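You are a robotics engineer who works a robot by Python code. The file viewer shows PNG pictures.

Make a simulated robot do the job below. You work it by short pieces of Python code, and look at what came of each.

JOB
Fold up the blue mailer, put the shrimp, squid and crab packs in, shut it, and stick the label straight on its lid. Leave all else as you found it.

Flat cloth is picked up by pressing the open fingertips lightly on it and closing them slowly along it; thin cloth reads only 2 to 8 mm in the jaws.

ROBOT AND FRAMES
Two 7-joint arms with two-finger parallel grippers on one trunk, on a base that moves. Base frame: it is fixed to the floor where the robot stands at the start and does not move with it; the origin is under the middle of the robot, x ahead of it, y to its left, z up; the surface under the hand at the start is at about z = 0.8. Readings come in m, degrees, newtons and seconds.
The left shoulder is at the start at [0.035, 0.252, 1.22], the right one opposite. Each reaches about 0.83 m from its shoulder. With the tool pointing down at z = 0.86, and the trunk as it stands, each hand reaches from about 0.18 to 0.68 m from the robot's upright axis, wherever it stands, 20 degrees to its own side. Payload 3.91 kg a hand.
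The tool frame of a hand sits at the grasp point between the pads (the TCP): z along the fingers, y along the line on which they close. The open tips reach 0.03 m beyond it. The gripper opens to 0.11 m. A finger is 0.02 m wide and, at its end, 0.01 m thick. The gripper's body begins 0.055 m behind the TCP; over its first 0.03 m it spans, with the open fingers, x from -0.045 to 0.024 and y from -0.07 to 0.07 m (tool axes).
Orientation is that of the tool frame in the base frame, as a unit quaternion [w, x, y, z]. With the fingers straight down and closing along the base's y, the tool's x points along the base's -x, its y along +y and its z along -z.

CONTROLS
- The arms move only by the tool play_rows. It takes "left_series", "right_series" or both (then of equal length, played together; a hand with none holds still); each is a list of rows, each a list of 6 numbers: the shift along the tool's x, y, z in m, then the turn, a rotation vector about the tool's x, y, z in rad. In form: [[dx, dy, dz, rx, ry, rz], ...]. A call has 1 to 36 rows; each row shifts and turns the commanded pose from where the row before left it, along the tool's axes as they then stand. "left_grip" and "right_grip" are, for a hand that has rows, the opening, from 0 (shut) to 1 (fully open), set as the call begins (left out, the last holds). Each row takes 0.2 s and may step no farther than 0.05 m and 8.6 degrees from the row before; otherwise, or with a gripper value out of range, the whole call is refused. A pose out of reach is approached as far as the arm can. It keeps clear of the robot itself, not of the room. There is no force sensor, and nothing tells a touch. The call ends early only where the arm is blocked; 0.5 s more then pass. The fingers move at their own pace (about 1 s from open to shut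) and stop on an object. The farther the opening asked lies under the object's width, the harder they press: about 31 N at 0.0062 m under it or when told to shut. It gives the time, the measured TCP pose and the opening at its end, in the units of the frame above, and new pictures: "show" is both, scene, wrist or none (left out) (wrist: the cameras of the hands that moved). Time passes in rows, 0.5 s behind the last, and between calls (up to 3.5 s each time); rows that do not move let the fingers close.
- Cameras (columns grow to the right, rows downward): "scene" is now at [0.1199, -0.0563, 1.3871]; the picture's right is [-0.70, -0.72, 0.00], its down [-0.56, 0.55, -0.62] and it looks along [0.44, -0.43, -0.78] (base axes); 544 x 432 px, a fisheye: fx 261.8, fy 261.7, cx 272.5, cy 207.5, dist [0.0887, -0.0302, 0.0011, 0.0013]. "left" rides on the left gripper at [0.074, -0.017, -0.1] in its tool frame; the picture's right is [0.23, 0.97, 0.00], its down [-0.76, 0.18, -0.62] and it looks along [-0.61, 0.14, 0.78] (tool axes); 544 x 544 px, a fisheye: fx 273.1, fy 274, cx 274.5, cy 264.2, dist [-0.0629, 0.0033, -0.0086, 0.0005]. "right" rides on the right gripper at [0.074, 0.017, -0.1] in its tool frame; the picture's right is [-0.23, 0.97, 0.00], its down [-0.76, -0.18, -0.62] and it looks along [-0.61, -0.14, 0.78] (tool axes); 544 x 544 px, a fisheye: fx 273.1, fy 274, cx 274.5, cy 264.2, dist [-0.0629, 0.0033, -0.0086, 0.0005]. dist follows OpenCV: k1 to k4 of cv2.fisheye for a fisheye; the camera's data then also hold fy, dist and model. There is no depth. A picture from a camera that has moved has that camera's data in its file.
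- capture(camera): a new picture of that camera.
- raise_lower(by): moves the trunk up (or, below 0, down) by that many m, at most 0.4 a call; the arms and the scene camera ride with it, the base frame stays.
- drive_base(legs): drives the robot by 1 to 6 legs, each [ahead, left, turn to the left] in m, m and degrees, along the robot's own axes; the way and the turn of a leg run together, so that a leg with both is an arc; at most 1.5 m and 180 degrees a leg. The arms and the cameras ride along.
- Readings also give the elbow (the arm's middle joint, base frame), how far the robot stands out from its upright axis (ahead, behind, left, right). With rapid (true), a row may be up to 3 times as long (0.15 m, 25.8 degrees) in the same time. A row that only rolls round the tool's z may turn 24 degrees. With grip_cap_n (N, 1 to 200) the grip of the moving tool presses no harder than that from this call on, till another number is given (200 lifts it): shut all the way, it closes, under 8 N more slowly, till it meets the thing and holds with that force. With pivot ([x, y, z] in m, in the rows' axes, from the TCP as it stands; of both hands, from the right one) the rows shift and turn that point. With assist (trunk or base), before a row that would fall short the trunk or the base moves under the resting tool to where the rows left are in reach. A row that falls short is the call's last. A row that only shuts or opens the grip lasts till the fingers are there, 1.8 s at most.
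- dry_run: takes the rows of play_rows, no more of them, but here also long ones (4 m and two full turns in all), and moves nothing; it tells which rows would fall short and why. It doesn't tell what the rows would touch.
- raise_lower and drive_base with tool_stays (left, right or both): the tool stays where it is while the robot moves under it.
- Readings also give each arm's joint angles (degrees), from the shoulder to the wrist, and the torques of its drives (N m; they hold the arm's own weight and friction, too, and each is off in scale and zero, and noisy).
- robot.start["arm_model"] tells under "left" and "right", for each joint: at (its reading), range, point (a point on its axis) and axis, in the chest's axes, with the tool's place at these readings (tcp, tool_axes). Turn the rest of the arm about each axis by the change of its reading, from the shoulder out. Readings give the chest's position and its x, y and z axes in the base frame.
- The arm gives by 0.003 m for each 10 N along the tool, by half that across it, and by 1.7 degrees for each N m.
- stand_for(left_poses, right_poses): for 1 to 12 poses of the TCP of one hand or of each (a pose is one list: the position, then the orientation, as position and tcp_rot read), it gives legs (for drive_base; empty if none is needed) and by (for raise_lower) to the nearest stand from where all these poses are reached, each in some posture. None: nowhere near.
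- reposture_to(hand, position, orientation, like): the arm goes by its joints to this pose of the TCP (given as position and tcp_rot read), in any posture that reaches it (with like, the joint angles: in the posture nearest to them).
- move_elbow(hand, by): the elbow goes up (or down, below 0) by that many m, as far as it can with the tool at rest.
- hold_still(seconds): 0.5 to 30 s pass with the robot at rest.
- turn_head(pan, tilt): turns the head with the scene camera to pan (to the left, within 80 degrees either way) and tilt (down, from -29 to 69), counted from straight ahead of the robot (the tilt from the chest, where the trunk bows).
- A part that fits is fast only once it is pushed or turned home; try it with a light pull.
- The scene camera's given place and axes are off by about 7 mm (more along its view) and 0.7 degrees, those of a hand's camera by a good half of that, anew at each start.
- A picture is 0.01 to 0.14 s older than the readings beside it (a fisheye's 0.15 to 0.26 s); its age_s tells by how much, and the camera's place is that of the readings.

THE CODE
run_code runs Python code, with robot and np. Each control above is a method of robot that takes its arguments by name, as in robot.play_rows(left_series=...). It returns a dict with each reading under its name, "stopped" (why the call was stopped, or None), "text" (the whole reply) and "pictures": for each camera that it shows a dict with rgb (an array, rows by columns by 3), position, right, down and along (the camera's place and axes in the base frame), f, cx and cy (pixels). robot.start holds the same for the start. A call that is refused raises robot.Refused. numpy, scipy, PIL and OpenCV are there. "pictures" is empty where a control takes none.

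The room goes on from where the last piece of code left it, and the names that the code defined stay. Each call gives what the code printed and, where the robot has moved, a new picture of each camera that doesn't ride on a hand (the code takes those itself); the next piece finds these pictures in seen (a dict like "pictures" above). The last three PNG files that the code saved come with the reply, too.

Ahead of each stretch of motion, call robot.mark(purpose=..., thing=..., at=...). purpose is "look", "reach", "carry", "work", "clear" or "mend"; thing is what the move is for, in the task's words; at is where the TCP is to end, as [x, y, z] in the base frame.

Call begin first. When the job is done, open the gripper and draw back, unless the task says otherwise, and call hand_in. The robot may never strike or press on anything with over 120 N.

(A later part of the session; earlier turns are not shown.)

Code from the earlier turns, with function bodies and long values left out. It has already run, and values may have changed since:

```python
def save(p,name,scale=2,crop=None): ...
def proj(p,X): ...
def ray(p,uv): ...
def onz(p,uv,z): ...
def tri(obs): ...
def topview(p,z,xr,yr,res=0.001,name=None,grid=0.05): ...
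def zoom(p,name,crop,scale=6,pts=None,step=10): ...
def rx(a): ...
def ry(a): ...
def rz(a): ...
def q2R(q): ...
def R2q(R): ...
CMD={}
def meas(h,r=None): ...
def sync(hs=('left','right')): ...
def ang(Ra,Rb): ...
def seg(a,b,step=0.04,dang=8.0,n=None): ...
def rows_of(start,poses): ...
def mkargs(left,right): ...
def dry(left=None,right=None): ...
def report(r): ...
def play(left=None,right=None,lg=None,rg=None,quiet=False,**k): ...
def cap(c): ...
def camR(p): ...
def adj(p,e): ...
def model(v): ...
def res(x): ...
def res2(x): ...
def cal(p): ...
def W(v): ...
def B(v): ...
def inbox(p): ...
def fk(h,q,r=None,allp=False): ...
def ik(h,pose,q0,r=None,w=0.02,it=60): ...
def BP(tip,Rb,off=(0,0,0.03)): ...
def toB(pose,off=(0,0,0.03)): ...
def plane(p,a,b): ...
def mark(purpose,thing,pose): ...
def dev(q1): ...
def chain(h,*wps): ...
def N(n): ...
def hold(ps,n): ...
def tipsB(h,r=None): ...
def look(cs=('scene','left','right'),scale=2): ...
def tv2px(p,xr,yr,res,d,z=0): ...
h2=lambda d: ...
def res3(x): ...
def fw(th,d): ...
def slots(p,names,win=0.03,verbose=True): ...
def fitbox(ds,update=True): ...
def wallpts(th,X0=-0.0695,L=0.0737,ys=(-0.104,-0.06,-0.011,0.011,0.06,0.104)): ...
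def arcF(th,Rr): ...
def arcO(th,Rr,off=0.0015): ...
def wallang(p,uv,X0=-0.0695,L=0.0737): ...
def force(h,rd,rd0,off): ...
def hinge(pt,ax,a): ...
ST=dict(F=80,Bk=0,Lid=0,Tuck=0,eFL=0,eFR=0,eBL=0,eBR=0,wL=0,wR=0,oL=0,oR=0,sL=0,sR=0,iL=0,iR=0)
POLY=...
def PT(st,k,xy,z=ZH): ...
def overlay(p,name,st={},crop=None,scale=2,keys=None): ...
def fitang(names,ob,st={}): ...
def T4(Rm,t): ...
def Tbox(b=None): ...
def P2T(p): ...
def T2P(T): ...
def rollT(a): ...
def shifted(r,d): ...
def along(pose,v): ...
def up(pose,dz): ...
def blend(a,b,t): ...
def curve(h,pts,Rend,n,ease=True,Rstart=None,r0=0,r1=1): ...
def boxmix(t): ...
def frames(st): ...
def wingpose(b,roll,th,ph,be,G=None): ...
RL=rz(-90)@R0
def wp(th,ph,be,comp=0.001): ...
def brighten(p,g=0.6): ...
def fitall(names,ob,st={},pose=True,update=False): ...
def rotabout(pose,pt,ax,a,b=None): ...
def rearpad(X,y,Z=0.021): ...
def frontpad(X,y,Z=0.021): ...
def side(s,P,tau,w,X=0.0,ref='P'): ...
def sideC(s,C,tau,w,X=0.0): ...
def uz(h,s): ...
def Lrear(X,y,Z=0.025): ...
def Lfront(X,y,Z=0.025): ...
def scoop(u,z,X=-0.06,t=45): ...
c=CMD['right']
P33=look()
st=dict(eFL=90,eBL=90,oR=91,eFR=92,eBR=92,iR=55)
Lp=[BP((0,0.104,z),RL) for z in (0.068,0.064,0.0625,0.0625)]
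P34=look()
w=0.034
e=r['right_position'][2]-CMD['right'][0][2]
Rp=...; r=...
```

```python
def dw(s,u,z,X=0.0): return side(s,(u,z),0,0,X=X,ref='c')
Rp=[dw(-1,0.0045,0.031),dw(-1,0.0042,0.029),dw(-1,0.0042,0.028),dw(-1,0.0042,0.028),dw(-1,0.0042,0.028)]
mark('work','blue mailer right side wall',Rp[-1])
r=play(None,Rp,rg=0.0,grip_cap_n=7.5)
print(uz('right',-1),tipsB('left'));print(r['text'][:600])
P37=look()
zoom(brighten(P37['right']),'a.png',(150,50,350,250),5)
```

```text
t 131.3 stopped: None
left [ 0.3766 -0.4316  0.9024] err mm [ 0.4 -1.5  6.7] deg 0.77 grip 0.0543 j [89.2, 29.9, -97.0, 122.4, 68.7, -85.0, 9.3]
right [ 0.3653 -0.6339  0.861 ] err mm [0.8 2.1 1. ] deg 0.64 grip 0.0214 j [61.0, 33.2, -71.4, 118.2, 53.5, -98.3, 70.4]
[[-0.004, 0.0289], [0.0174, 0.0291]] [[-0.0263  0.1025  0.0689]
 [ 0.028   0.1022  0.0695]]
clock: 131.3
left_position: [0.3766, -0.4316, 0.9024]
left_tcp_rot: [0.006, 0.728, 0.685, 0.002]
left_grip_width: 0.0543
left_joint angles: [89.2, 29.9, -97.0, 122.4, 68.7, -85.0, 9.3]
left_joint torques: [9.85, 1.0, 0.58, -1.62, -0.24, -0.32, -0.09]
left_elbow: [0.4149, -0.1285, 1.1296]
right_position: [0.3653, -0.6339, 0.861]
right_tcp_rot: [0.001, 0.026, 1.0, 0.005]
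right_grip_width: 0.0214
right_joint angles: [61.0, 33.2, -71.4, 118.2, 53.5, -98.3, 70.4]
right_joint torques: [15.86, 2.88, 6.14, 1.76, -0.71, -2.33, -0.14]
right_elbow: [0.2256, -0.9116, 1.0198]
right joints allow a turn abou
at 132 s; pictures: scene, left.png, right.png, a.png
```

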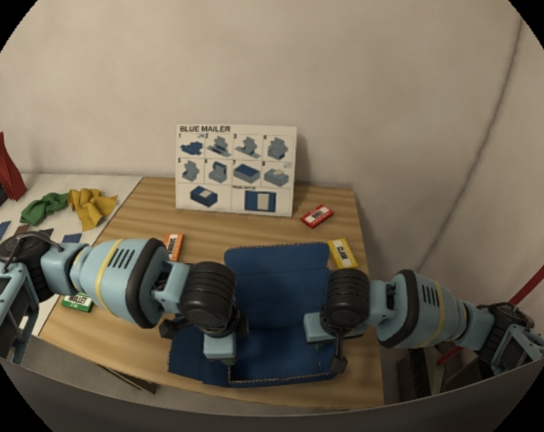

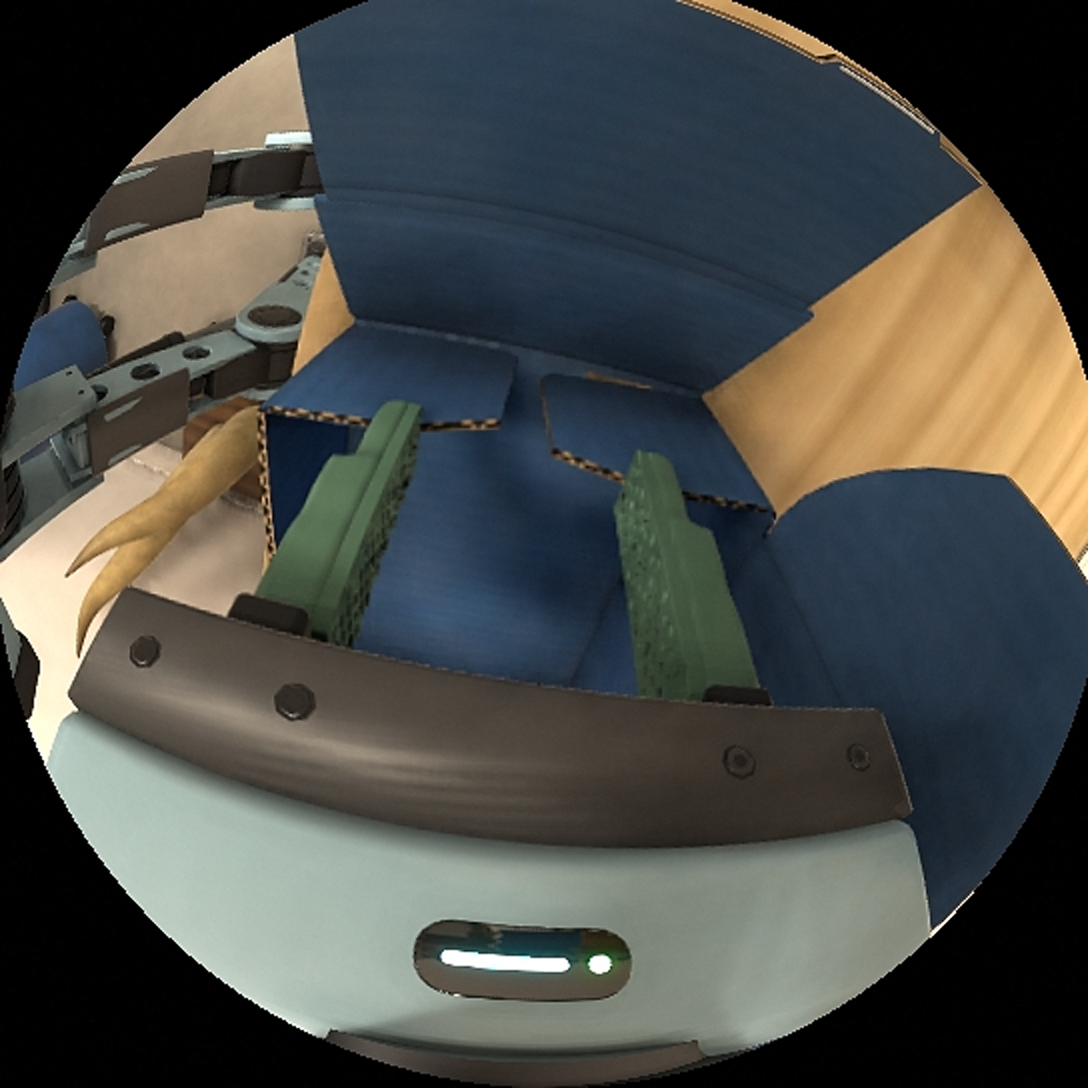

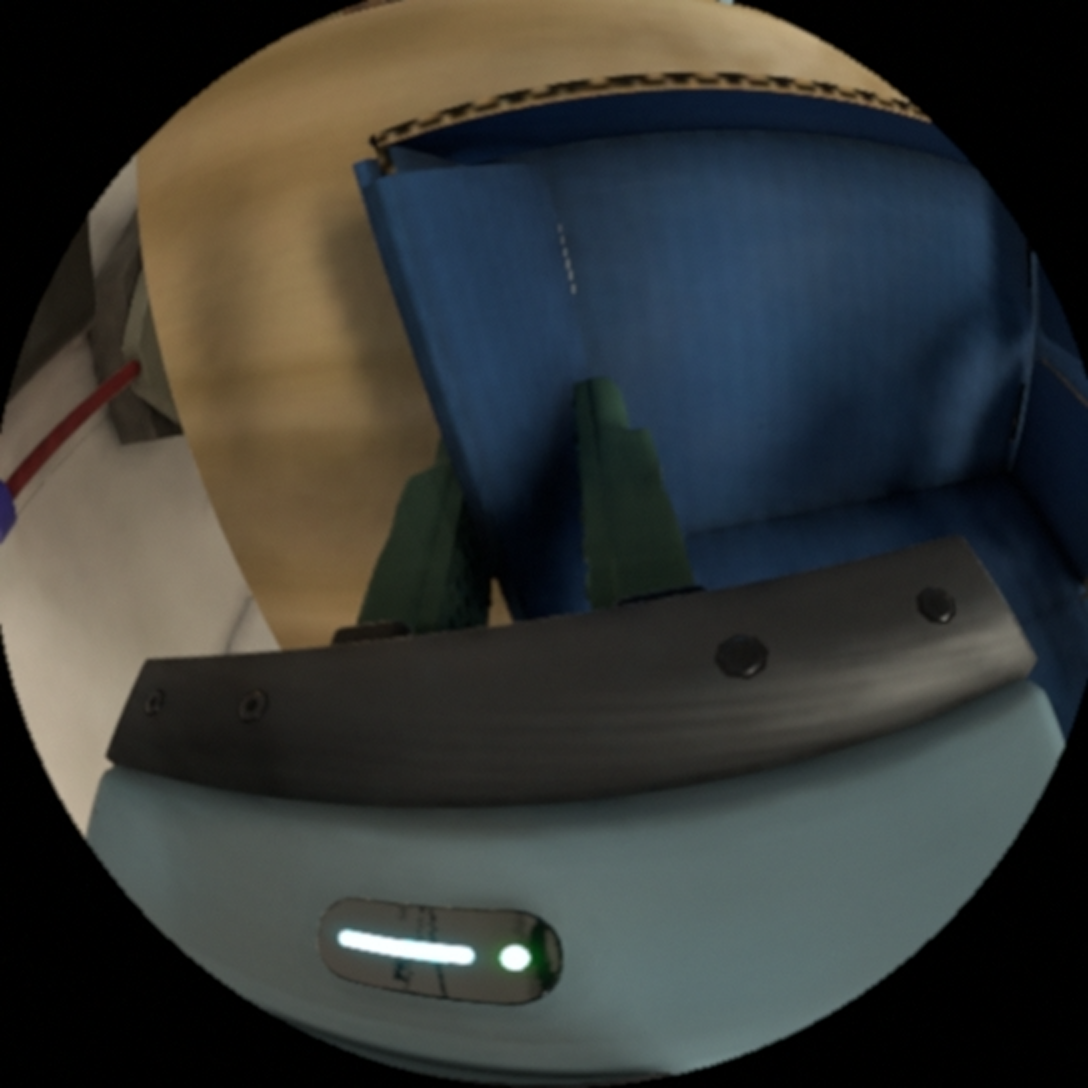

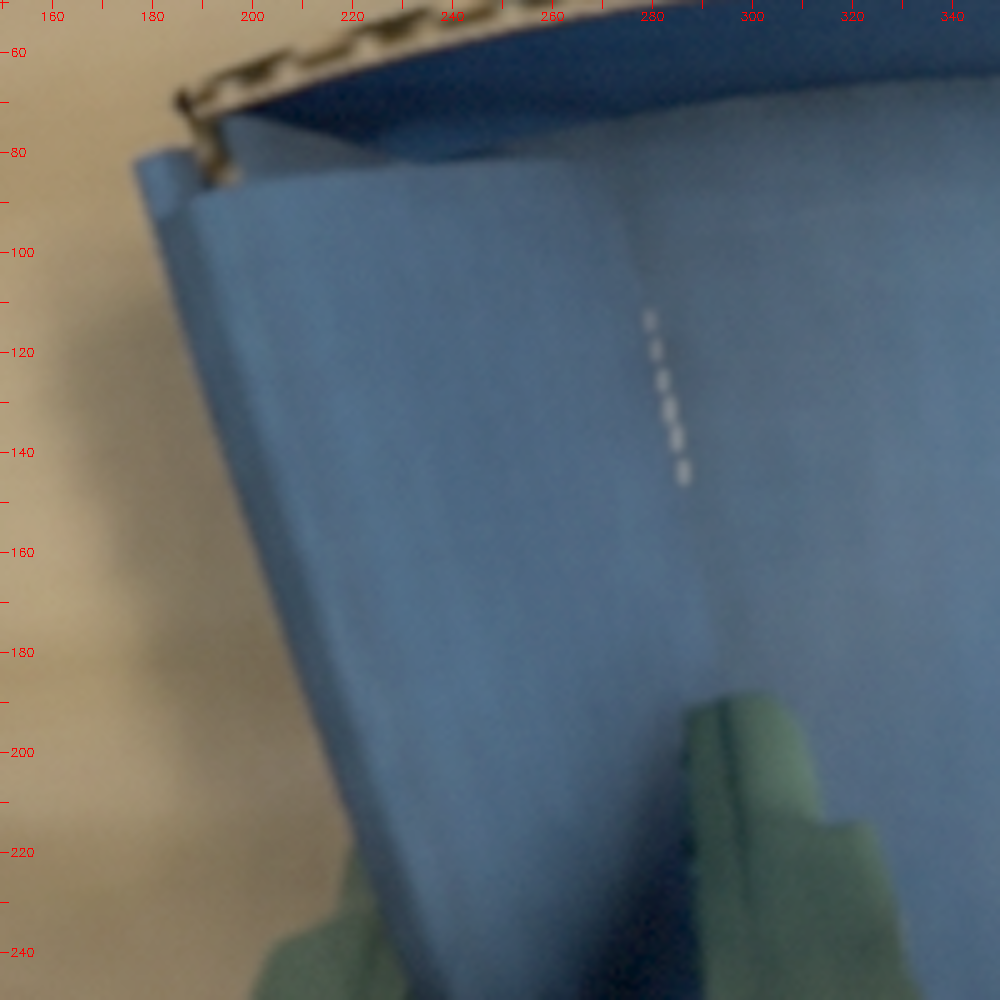

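```python
Rp=[dw(-1,0.004,0.027),dw(-1,0.0038,0.026),dw(-1,0.0036,0.025),dw(-1,0.0036,0.025)]
r=play(None,Rp,rg=0.0,grip_cap_n=24)
print(uz('right',-1),tipsB('left'));print(r['text'][-700:])
P38=look()
zoom(brighten(P38['right']),'a.png',(150,50,350,250),5)
```

```text
t 133.5 stopped: None
left [ 0.3766 -0.4316  0.9024] err mm [ 0.4 -1.5  6.7] deg 0.6 grip 0.0542 j [89.2, 29.9, -97.0, 122.4, 68.7, -85.1, 9.2]
right [ 0.364  -0.6375  0.8577] err mm [-0.5 -0.9  0.7] deg 0.41 grip 0.0125 j [60.8, 33.4, -71.4, 118.0, 53.2, -98.4, 70.6]
[[-0.0035, 0.0257], [0.009, 0.0257]] [[-0.0263  0.1025  0.0689]
 [ 0.0279  0.1024  0.0695]]
, -0.07, 0.01, -0.07]
left_elbow: [0.4149, -0.1285, 1.1296]
right_position: [0.364, -0.6375, 0.8577]
right_tcp_rot: [0.002, 0.031, 1.0, 0.001]
right_grip_width: 0.0125
right_joint angles: [60.8, 33.4, -71.4, 118.0, 53.2, -98.4, 70.6]
right_joint torques: [14.68, 0.91, 6.03, 3.25, -0.12, -0.07, -0.19]
right_elbow: [0.2223, -0.9118, 1.0189]
right joints allow a turn about the tool's z of: [120.0, -260.0]
trunk travel left (down, up): [-0.475, 0.039]
robot x, y, heading: [0.0392, -0.4693, -8.3]
stands out: [0.401, 0.28, 0.455, 0.482]
chest position: [0.0516, -0.4701, 1.2272]
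chest axes: [[0.9509, -0.1399, -0.276], [0.1456, 0.9893, 0.0002], [0.2731, -0.0404, 0.9611]]
head pan, tilt: [-0.1, 40.0]
at 135 s; pictures: scene, left.png, right.png, a.png
```

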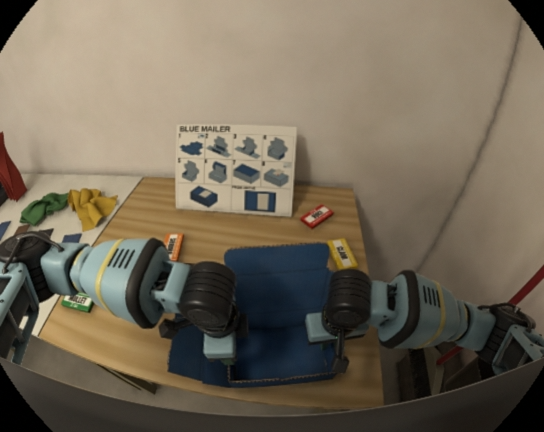

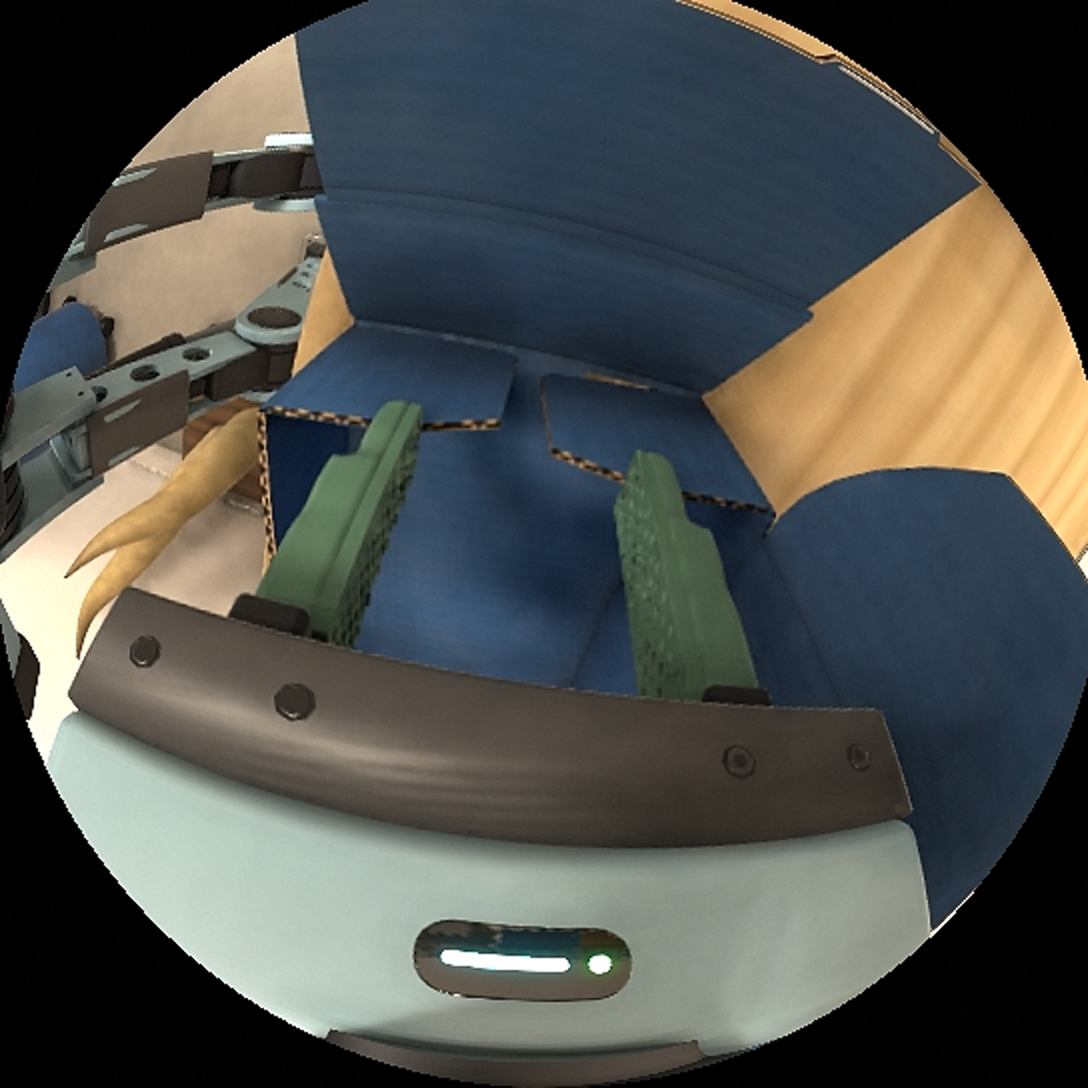

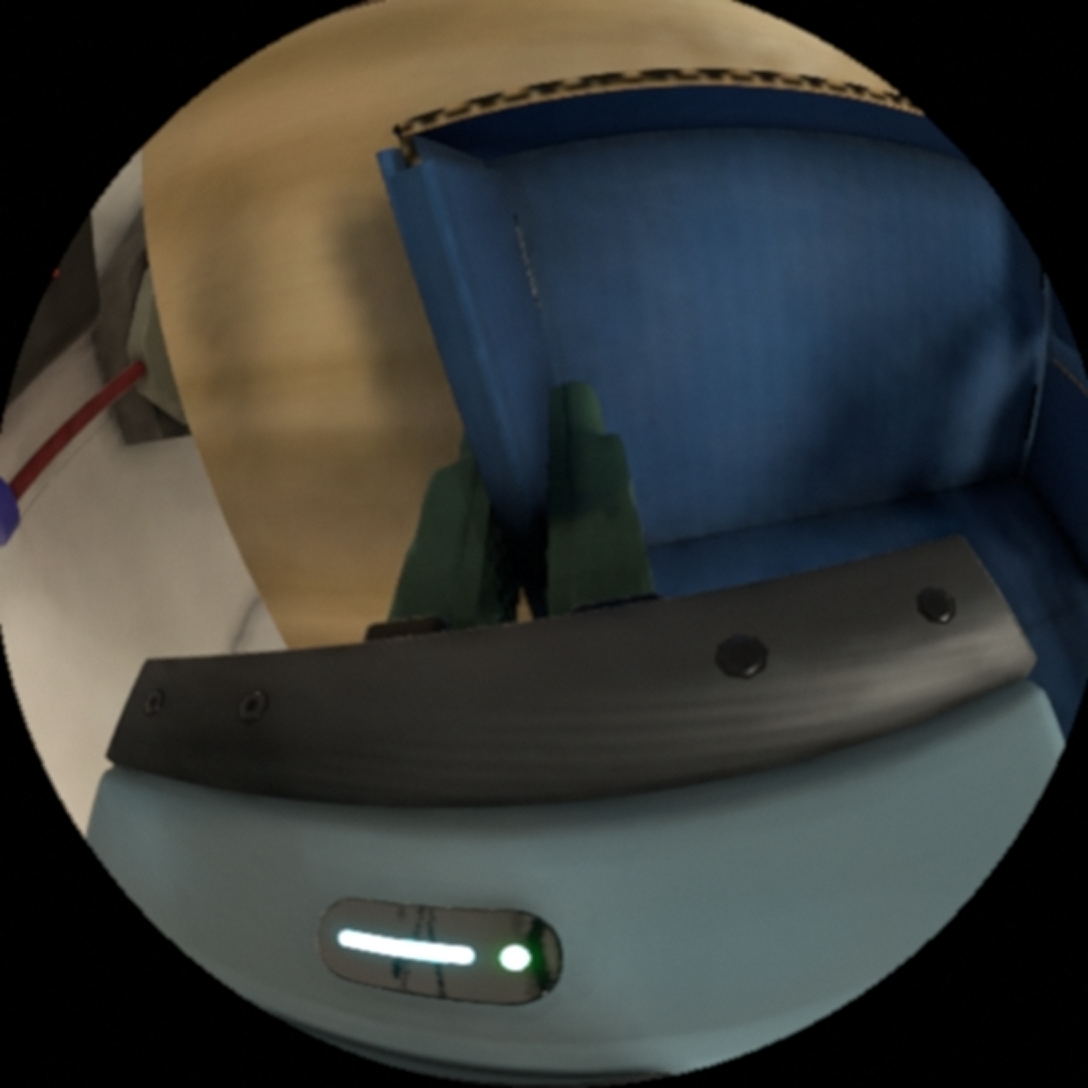

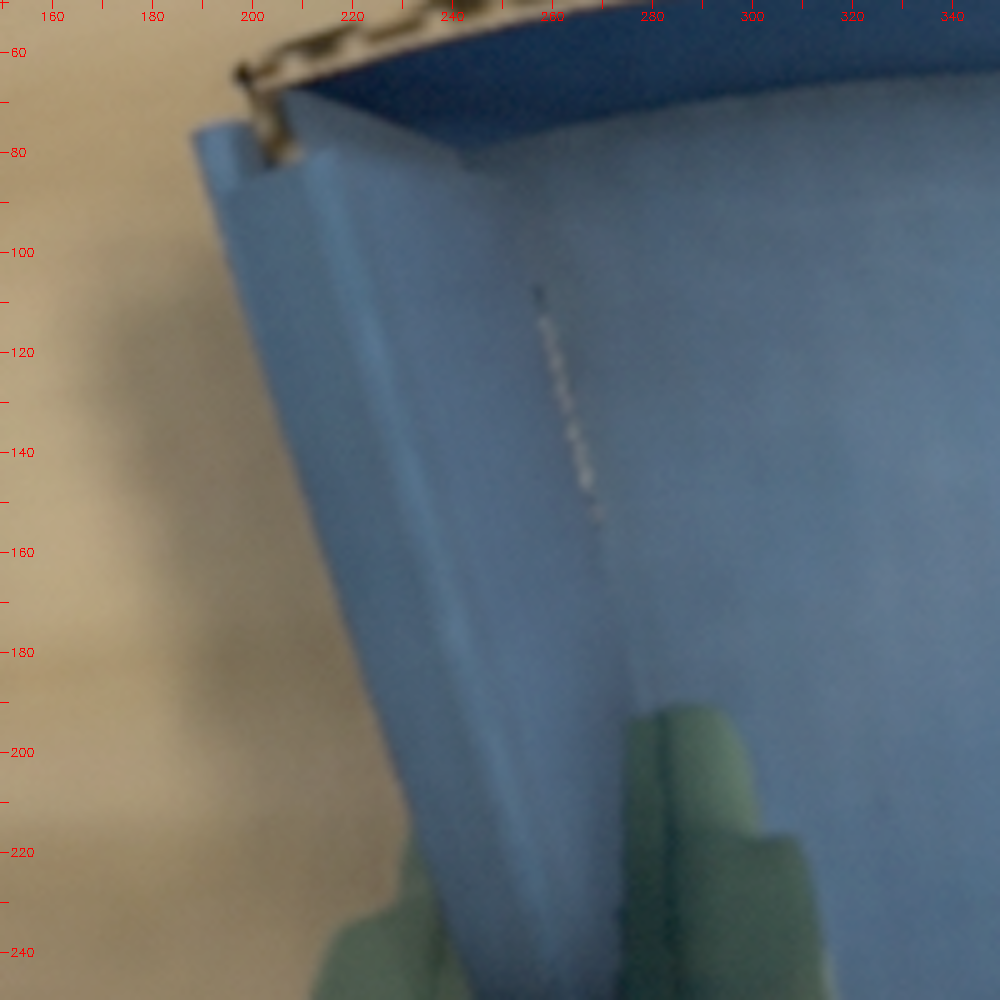

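```python
print(r['text'][:400]); print([k for k in r.keys()])
p=cap('right');print(p['rd']['right_grip_width'],p['rd']['right_position'],p['rd']['text'][:200])
pr=P38['right']
ob=[(pr,'F',(-0.1432,-0.1045),(200,66)),(pr,'oR',(-0.0702,-0.1824),(194,76)),(pr,'sR',(-0.0665,-0.1824),(197,86)),(pr,'iR',(-0.0665,-0.1892),(211,82)),(pr,'iR',(-0.036,-0.263),(263,131))]
x=fitall(['F','oR','sR','iR'],ob,st={'oR':88,'sR':60,'iR':115},pose=False)
st=dict(zip(['F','oR','sR','iR'],x[3:]))
for k in ('oR','sR','iR'): print(k,[ (PT(st,k,xy)*1000).round(1).tolist() for xy in POLY[k]])
zoom(inbox(brighten(p)),'a.png',(220,70,300,180),10,pts=[(X,Y,0) for X in (-0.05,-0.022) for Y in (-0.0982,-0.1036)])
```

```text
clock: 133.5
left_position: [0.3766, -0.4316, 0.9024]
left_tcp_rot: [0.004, 0.728, 0.686, 0.003]
left_grip_width: 0.0542
left_joint angles: [89.2, 29.9, -97.0, 122.4, 68.7, -85.1, 9.2]
left_joint torques: [10.01, 0.39, 0.98, -1.05, -0.07, 0.01, -0.07]
left_elbow: [0.4149, -0.1285, 1.1296]
right_position: [0.364, -0.6375, 0.8577]
right_tcp_rot: [0.002, 0.031, 1.0, 0.001]
right_grip_width: 0.0125
ri
['stopped', 'text', 'clock', 'left_position', 'left_tcp_rot', 'left_grip_width', 'left_joint angles', 'left_joint torques', 'left_elbow', 'right_position', 'right_tcp_rot', 'right_grip_width', 'right_joint angles', 'right_joint torques', 'right_elbow', "right joints allow a turn about the tool's z of", 'trunk travel left (down, up)', 'robot x, y, heading', 'stands out', 'chest position', 'chest axes', 'head pan, tilt', 'pictures']
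0.0125 [0.364, -0.6375, 0.8577] clock: 133.5
left_position: [0.3766, -0.4316, 0.9024]
left_tcp_rot: [0.004, 0.728, 0.686, 0.003]
left_grip_width: 0.0542
left_joint angles: [89.2, 29.9, -97.0, 122.4, 68.7, -85.1, 9.2]
left_joint torq
dx,dy mm, yaw [ 0. -0.  0.] {'F': 89.5, 'oR': 89.6, 'sR': 48.9, 'iR': 129.6} res [ 0.9 -0.3 -1.3 -3.1 -1.2 -2.5 -0.9 -3.7 -0.1 -0.6]
oR [[-70.2, -106.5, -1.2], [-70.2, -107.1, 74.7], [70.2, -107.1, 74.7], [70.2, -106.5, -1.2]]
sR [[-66.5, -107.1, 74.7], [-66.5, -102.0, 79.2], [66.5, -102.0, 79.2], [66.5, -107.1, 74.7]]
iR [[-66.5, -102.0, 79.2], [-62.8, -99.5, 7.1], [62.8, -99.5, 7.1], [66.5, -102.0, 79.2]]
at 135 s; pictures: a.png
```

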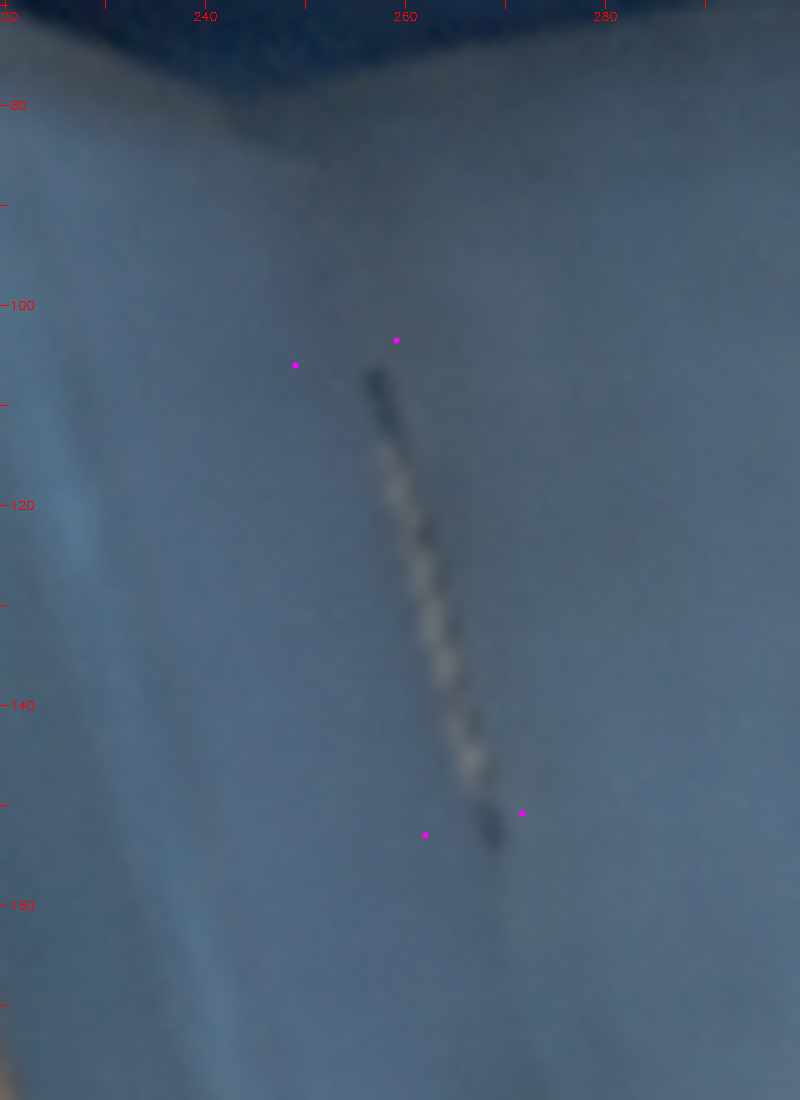

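```python
Rp=[dw(-1,0.0034,z) for z in (0.023,0.019,0.015,0.011,0.009)]
mark('work','blue mailer right side wall tabs into their slots',Rp[-1])
r=play(None,Rp,rg=0.0,grip_cap_n=14)
print(uz('right',-1),tipsB('left'),len(r['text']),r['text'][:60])
P39=look()
zoom(brighten(P39['right']),'a.png',(150,30,350,230),5)
zoom(inbox(brighten(P39['right'])),'b.png',(220,60,300,180),9,pts=[(X,Y,0) for X in (-0.05,-0.022) for Y in (-0.0982,-0.1036)]);
```

```text
t 136.3 stopped: None
left [ 0.3765 -0.4316  0.9023] err mm [ 0.3 -1.5  6.6] deg 0.74 grip 0.0543 j [89.2, 29.9, -97.0, 122.3, 68.7, -85.1, 9.2]
right [ 0.3639 -0.6391  0.8495] err mm [-0.6 -2.3  8.5] deg 0.18 grip 0.0089 j [60.2, 33.4, -71.8, 116.9, 52.2, -97.6, 69.7]
[[-0.0034, 0.0175], [0.0055, 0.0175]] [[-0.0264  0.1025  0.0687]
 [ 0.0279  0.1024  0.0694]] 925 clock: 136.3
left_position: [0.3765, -0.4316, 0.9023]
left_t
at 136 s; pictures: scene, right.png, a.png, b.png
```

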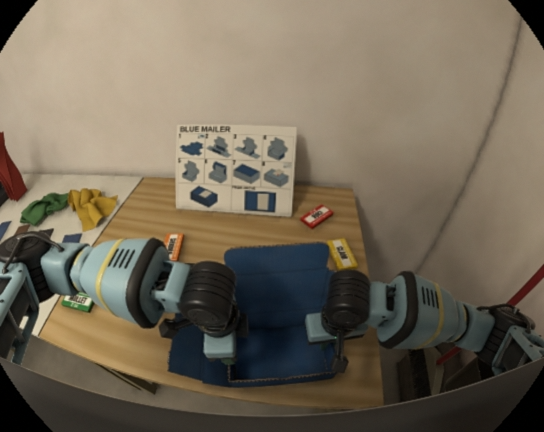

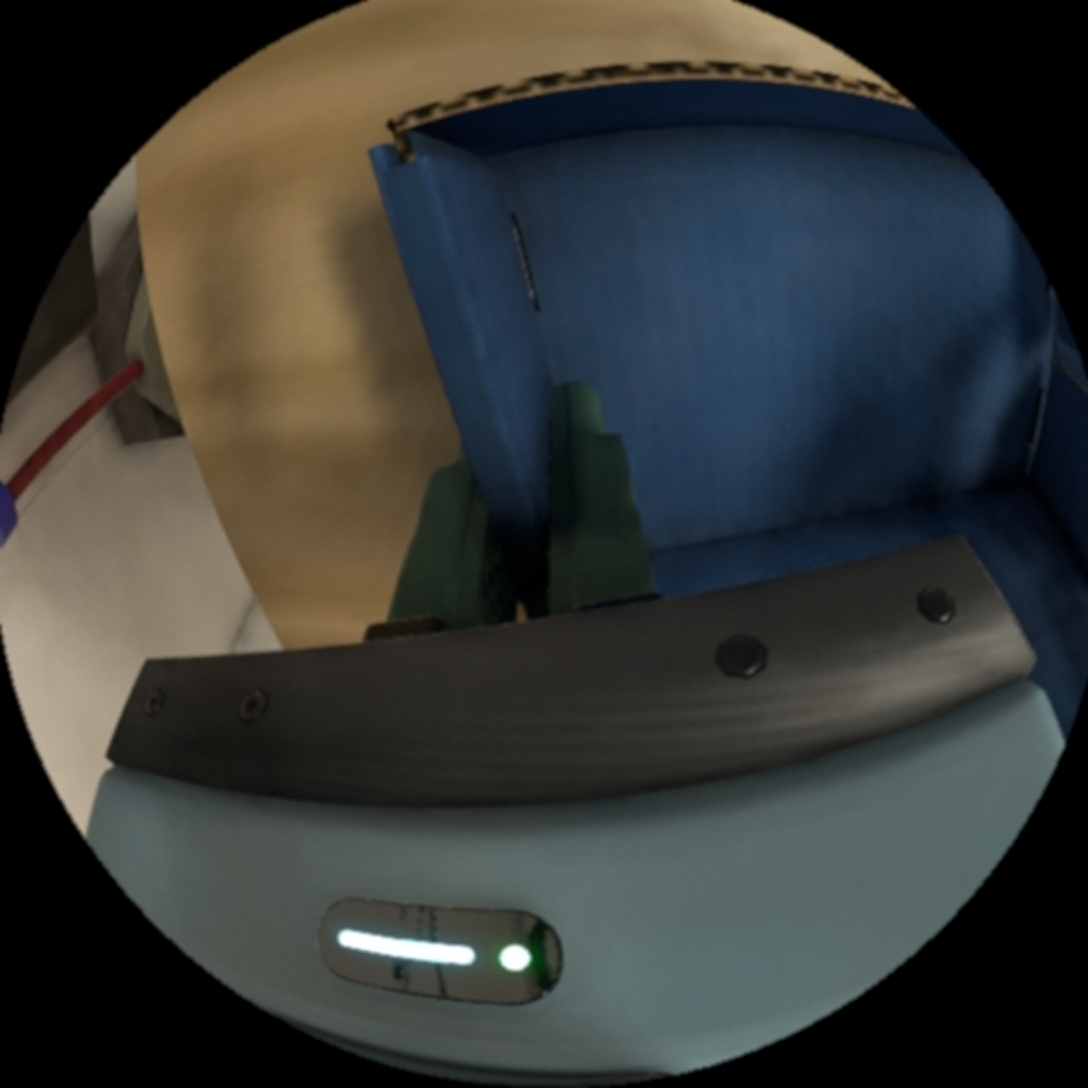

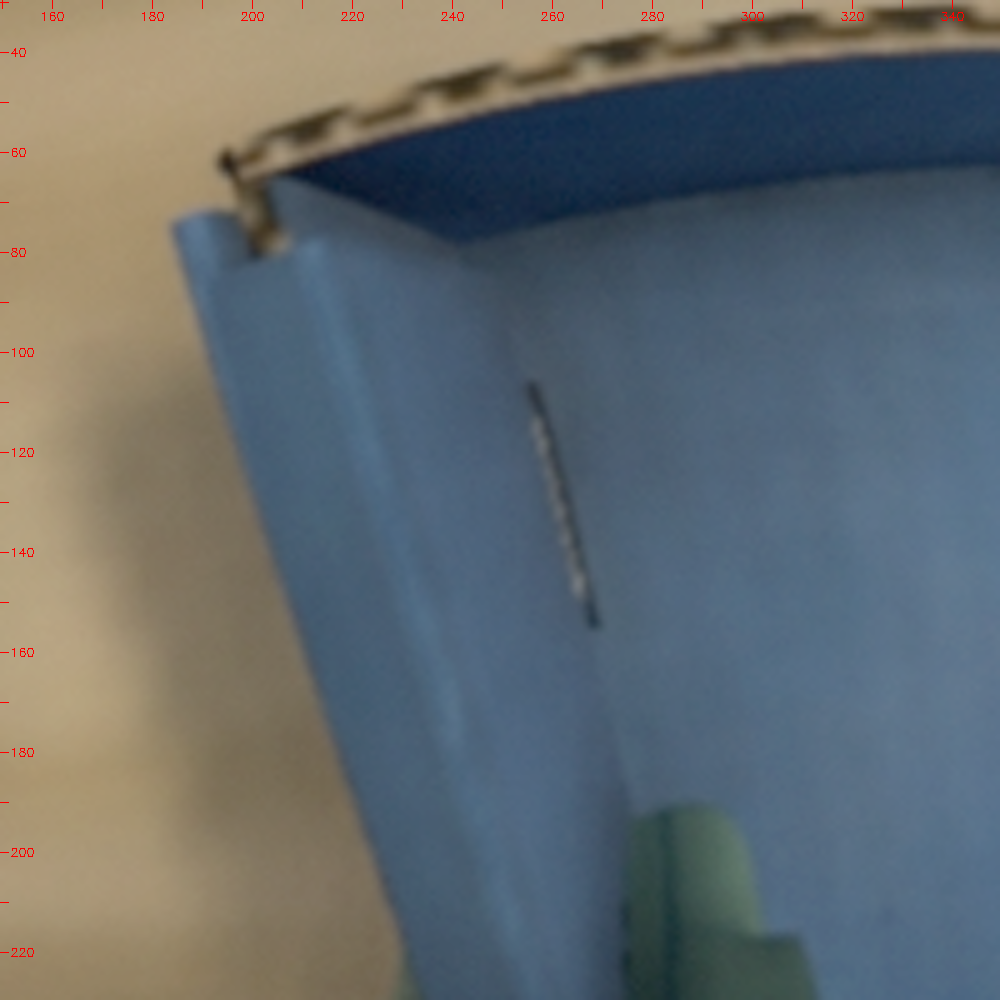

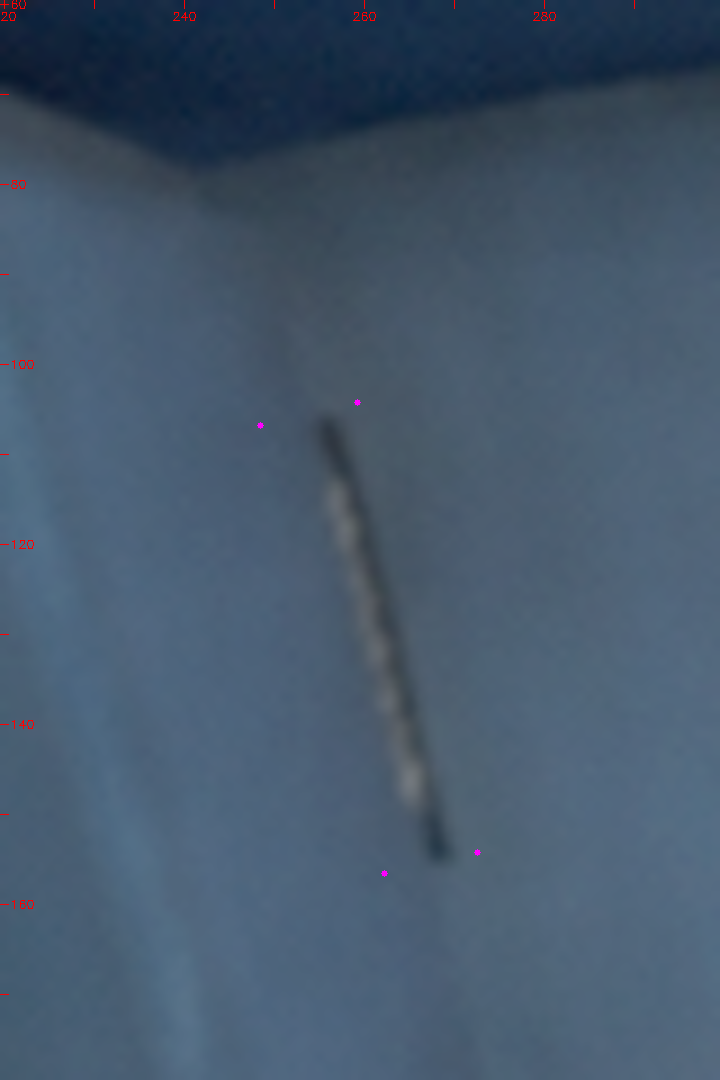

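```python
ST.update(oR=90,sR=88,iR=92,eFR=90,eBR=90)
w=0.04
pre=side(1,(-0.128,0.112),45,w,ref='Q')
c0=meas('left')[0]
Lp=[(c0+[0,0,0.004],CMD['left'][1])]
sv=CMD['left'];CMD['left']=Lp[-1]
Lp+=curve('left',[c0+[-0.005,0.01,0.075],pre[0]+[-0.01,0.0,0.11],pre[0]+[0,0.025,0.04],pre[0]],pre[1],13,ease=False,r0=0.05);CMD['left']=sv
Lp+=[side(1,p,45,w,ref='Q') for p in ((-0.113,0.098),(-0.098,0.09))]
for p_ in Lp: print((toB(p_,(0,0.03,0.03))[0]*1000).round(),(toB(p_,(0,-0.03,0.03))[0]*1000).round(),(toB(p_,(-0.024,0.07,-0.055))[0]*1000).round(),(toB(p_,(0.095,-0.017,-0.09))[0]*1000).round())
print([round(ang(a_[1],b_[1]),1) for a_,b_ in zip(Lp[:-1],Lp[1:])])
Lq=[side(1,p,45,w,ref='Q') for p in ((-0.078,0.096),(-0.053,0.102),(-0.027,0.105),(-0.003,0.106),(0.015,0.107))]
Lq+=[sideC(1,C,t,w) for C,t in (((0.019,0.1),40),((0.026,0.094),32),((0.03,0.087),24),((0.031,0.081),16),((0.031,0.075),9),((0.031,0.068),3))]
print((PT({},'iL',(0,0.2644))*1000).round())
d=dry(Lp+Lq,None)
```

```text
[ 30. 102.  73.] [-30. 102.  73.] [ 70.  78. 158.] [-17. 197. 193.]
[ 28. 111.  93.] [-32. 109.  94.] [ 71.  90. 178.] [-21. 206. 213.]
[ 25. 129. 110.] [-34. 119. 114.] [ 73. 118. 193.] [-29. 224. 227.]
[ 22. 152. 123.] [-36. 135. 131.] [ 75. 151. 204.] [-38. 245. 239.]
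[ 19. 177. 133.] [-36. 154. 145.] [ 75. 186. 211.] [-47. 269. 247.]
[ 16. 202. 139.] [-35. 174. 154.] [ 74. 223. 213.] [-55. 292. 251.]
[ 13. 227. 140.] [-33. 194. 159.] [ 72. 258. 210.] [-63. 313. 252.]
[ 10. 248. 137.] [-31. 211. 161.] [ 69. 290. 203.] [-70. 330. 249.]
[  8. 265. 131.] [-27. 225. 158.] [ 64. 317. 191.] [-76. 343. 243.]
[  6. 278. 121.] [-22. 235. 152.] [ 58. 339. 176.] [-81. 351. 233.]
[  5. 286. 109.] [-17. 241. 144.] [ 51. 355. 158.] [-86. 354. 222.]
[  3. 288.  96.] [-11. 243. 133.] [ 43. 365. 139.] [-90. 350. 210.]
[  2. 285.  82.] [ -6. 241. 122.] [ 34. 368. 119.] [-93. 342. 198.]
[  0. 277.  68.] [  0. 235. 111.] [ 24. 365. 100.] [-95. 329. 186.]
[ -0. 262.  54.] [ -0. 220.  97.] [ 24. 350.  86.] [-95. 314. 172.]
[  0. 247.  46.] [  0. 205.  89.] [ 24. 335.  78.] [-95. 299. 164.]
[np.float64(2.8), np.float64(8.0), np.float64(8.0), np.float64(8.0), np.float64(8.0), np.float64(8.0), np.float64(8.0), np.float64(8.0), np.float64(8.0), np.float64(8.0), np.float64(8.0), np.float64(8.0), np.float64(8.0), np.float64(0.0), np.float64(0.0)]
[  0. 213. 115.]
every row is in reach
at 136 s; pictures: scene
```

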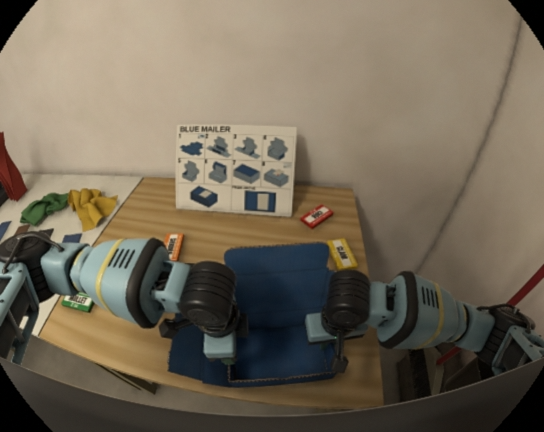

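```python
mark('reach','blue mailer left side wall',Lp[-1])
r=play(Lp[:2],[CMD['right']]*2,rg=0.0,grip_cap_n=28,quiet=True) if False else None
r=play(Lp,[CMD['right']],lg=0.0546/0.11,rg=0.0,grip_cap_n=28)
print(uz('right',-1),uz('left',1))
P40=look()
ST.update(eFL=86,eBL=86)
overlay(brighten(P40['scene']),'scene.png',{},(130,190,410,420),4);overlay(brighten(P40['left']),'left.png');zoom(brighten(P40['right']),'right.png',(150,20,544,330),3);
```

```text
t 140.7 stopped: None
left [ 0.3841 -0.2872  0.8921] err mm [-0.1  0.2  0.1] deg 0.31 grip 0.0543 j [67.7, 76.9, -87.1, 124.4, 103.3, -34.2, 29.9]
right [ 0.3642 -0.6388  0.8493] err mm [-0.3 -2.   8.3] deg 0.33 grip 0.0088 j [60.1, 33.3, -71.8, 116.9, 52.0, -97.6, 69.9]
[[-0.003, 0.0173], [0.0058, 0.0173]] [[-0.1002, 0.088], [-0.1386, 0.0497]]
at 141 s; pictures: scene, scene.png, left.png, right.png
```

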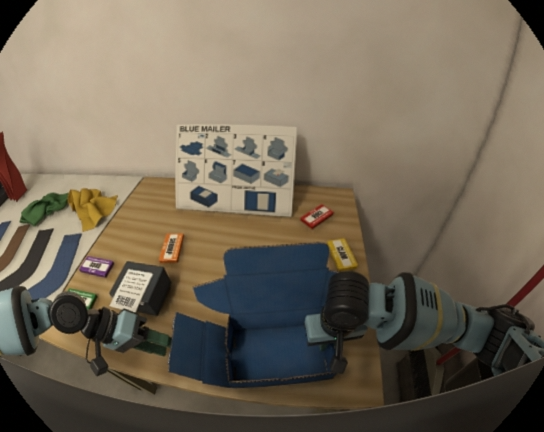

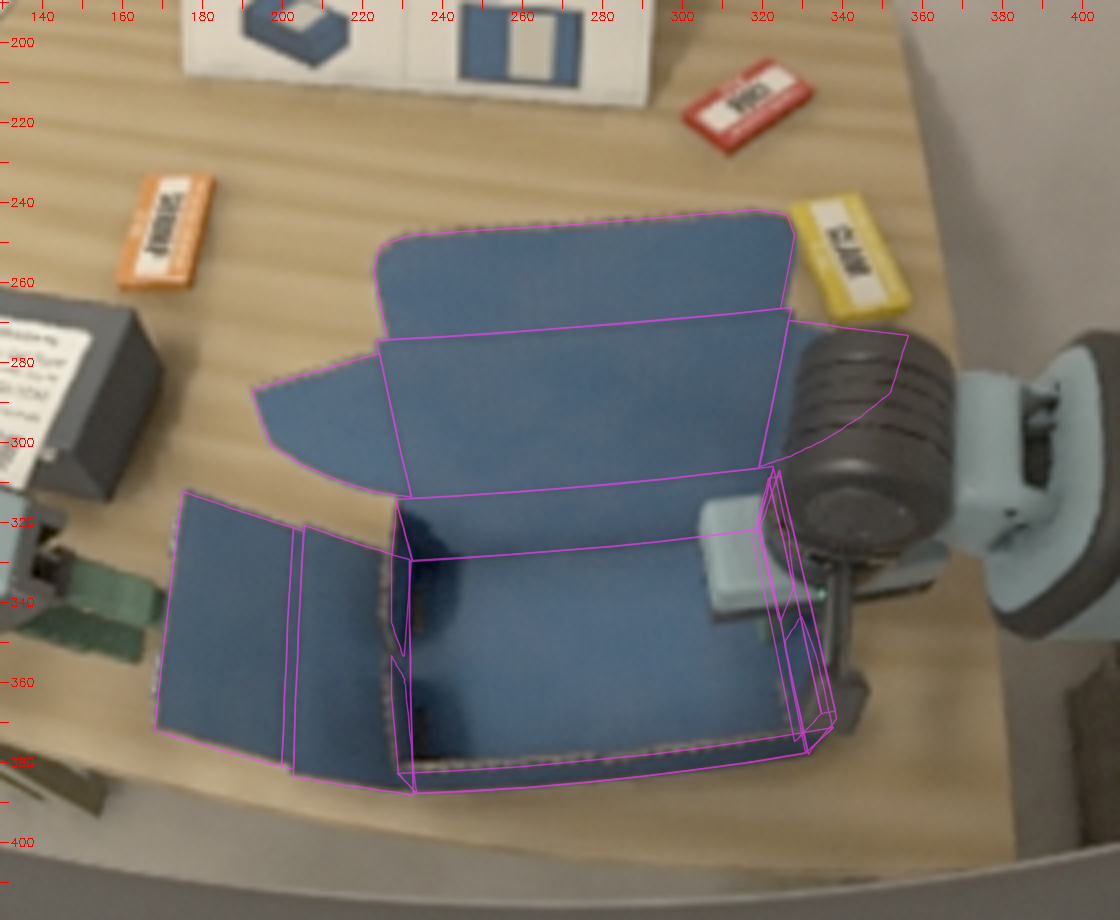

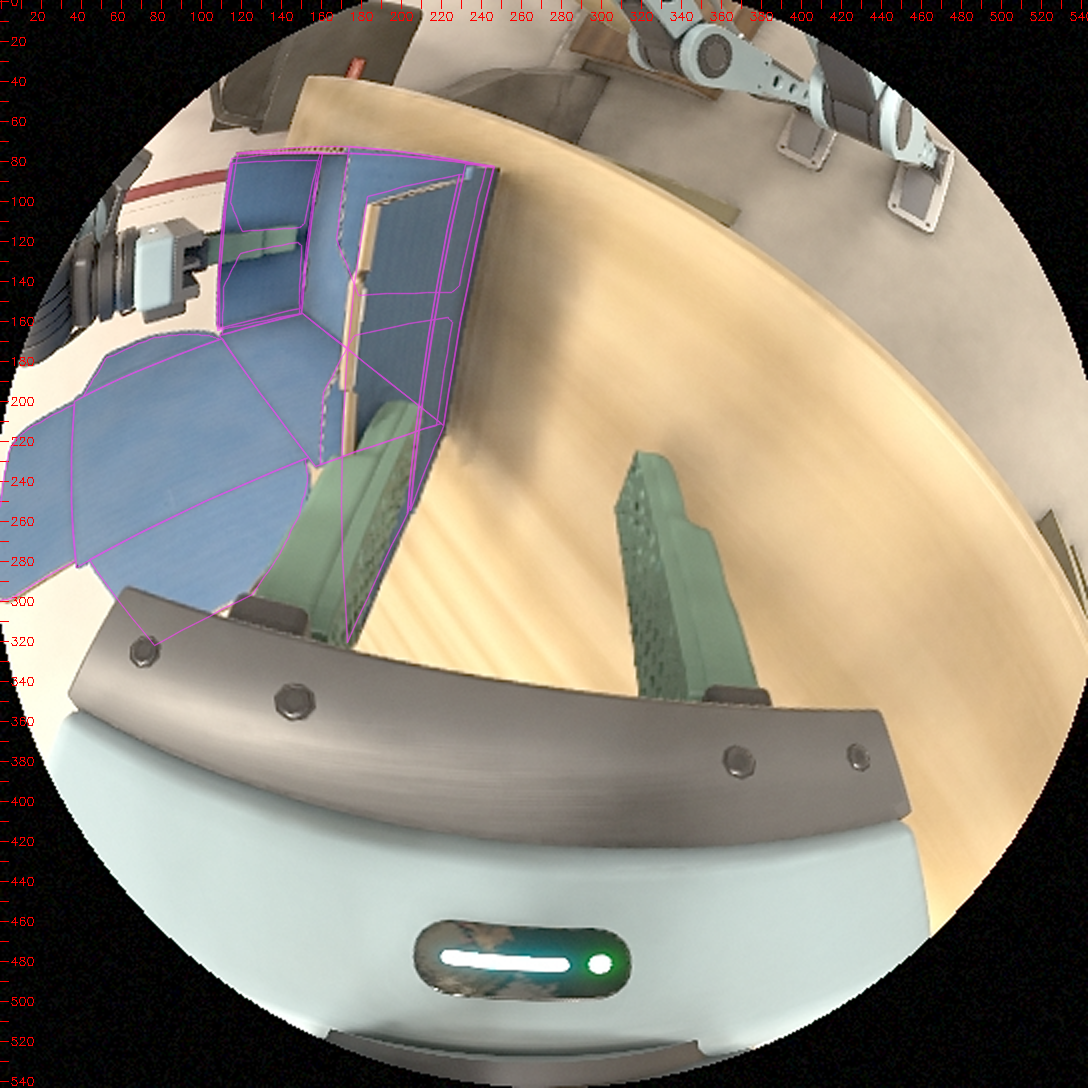

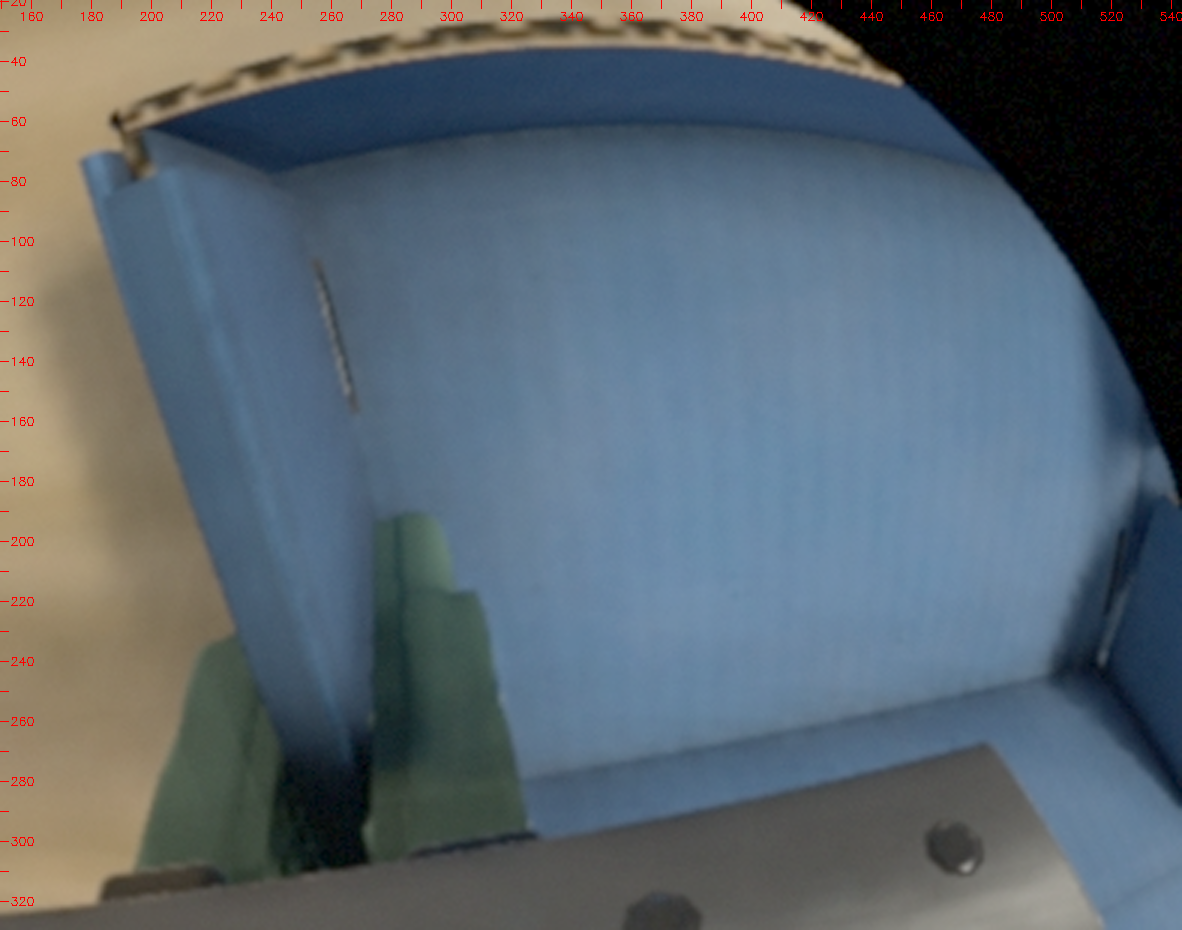

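```python
zoom(brighten(P40['left']),'a.png',(100,65,180,175),10)
overlay(brighten(P40['left']),'b.png',{},(100,65,180,175),10,keys=['iR','base'])
```

```text
at 141 s; pictures: a.png, b.png
```

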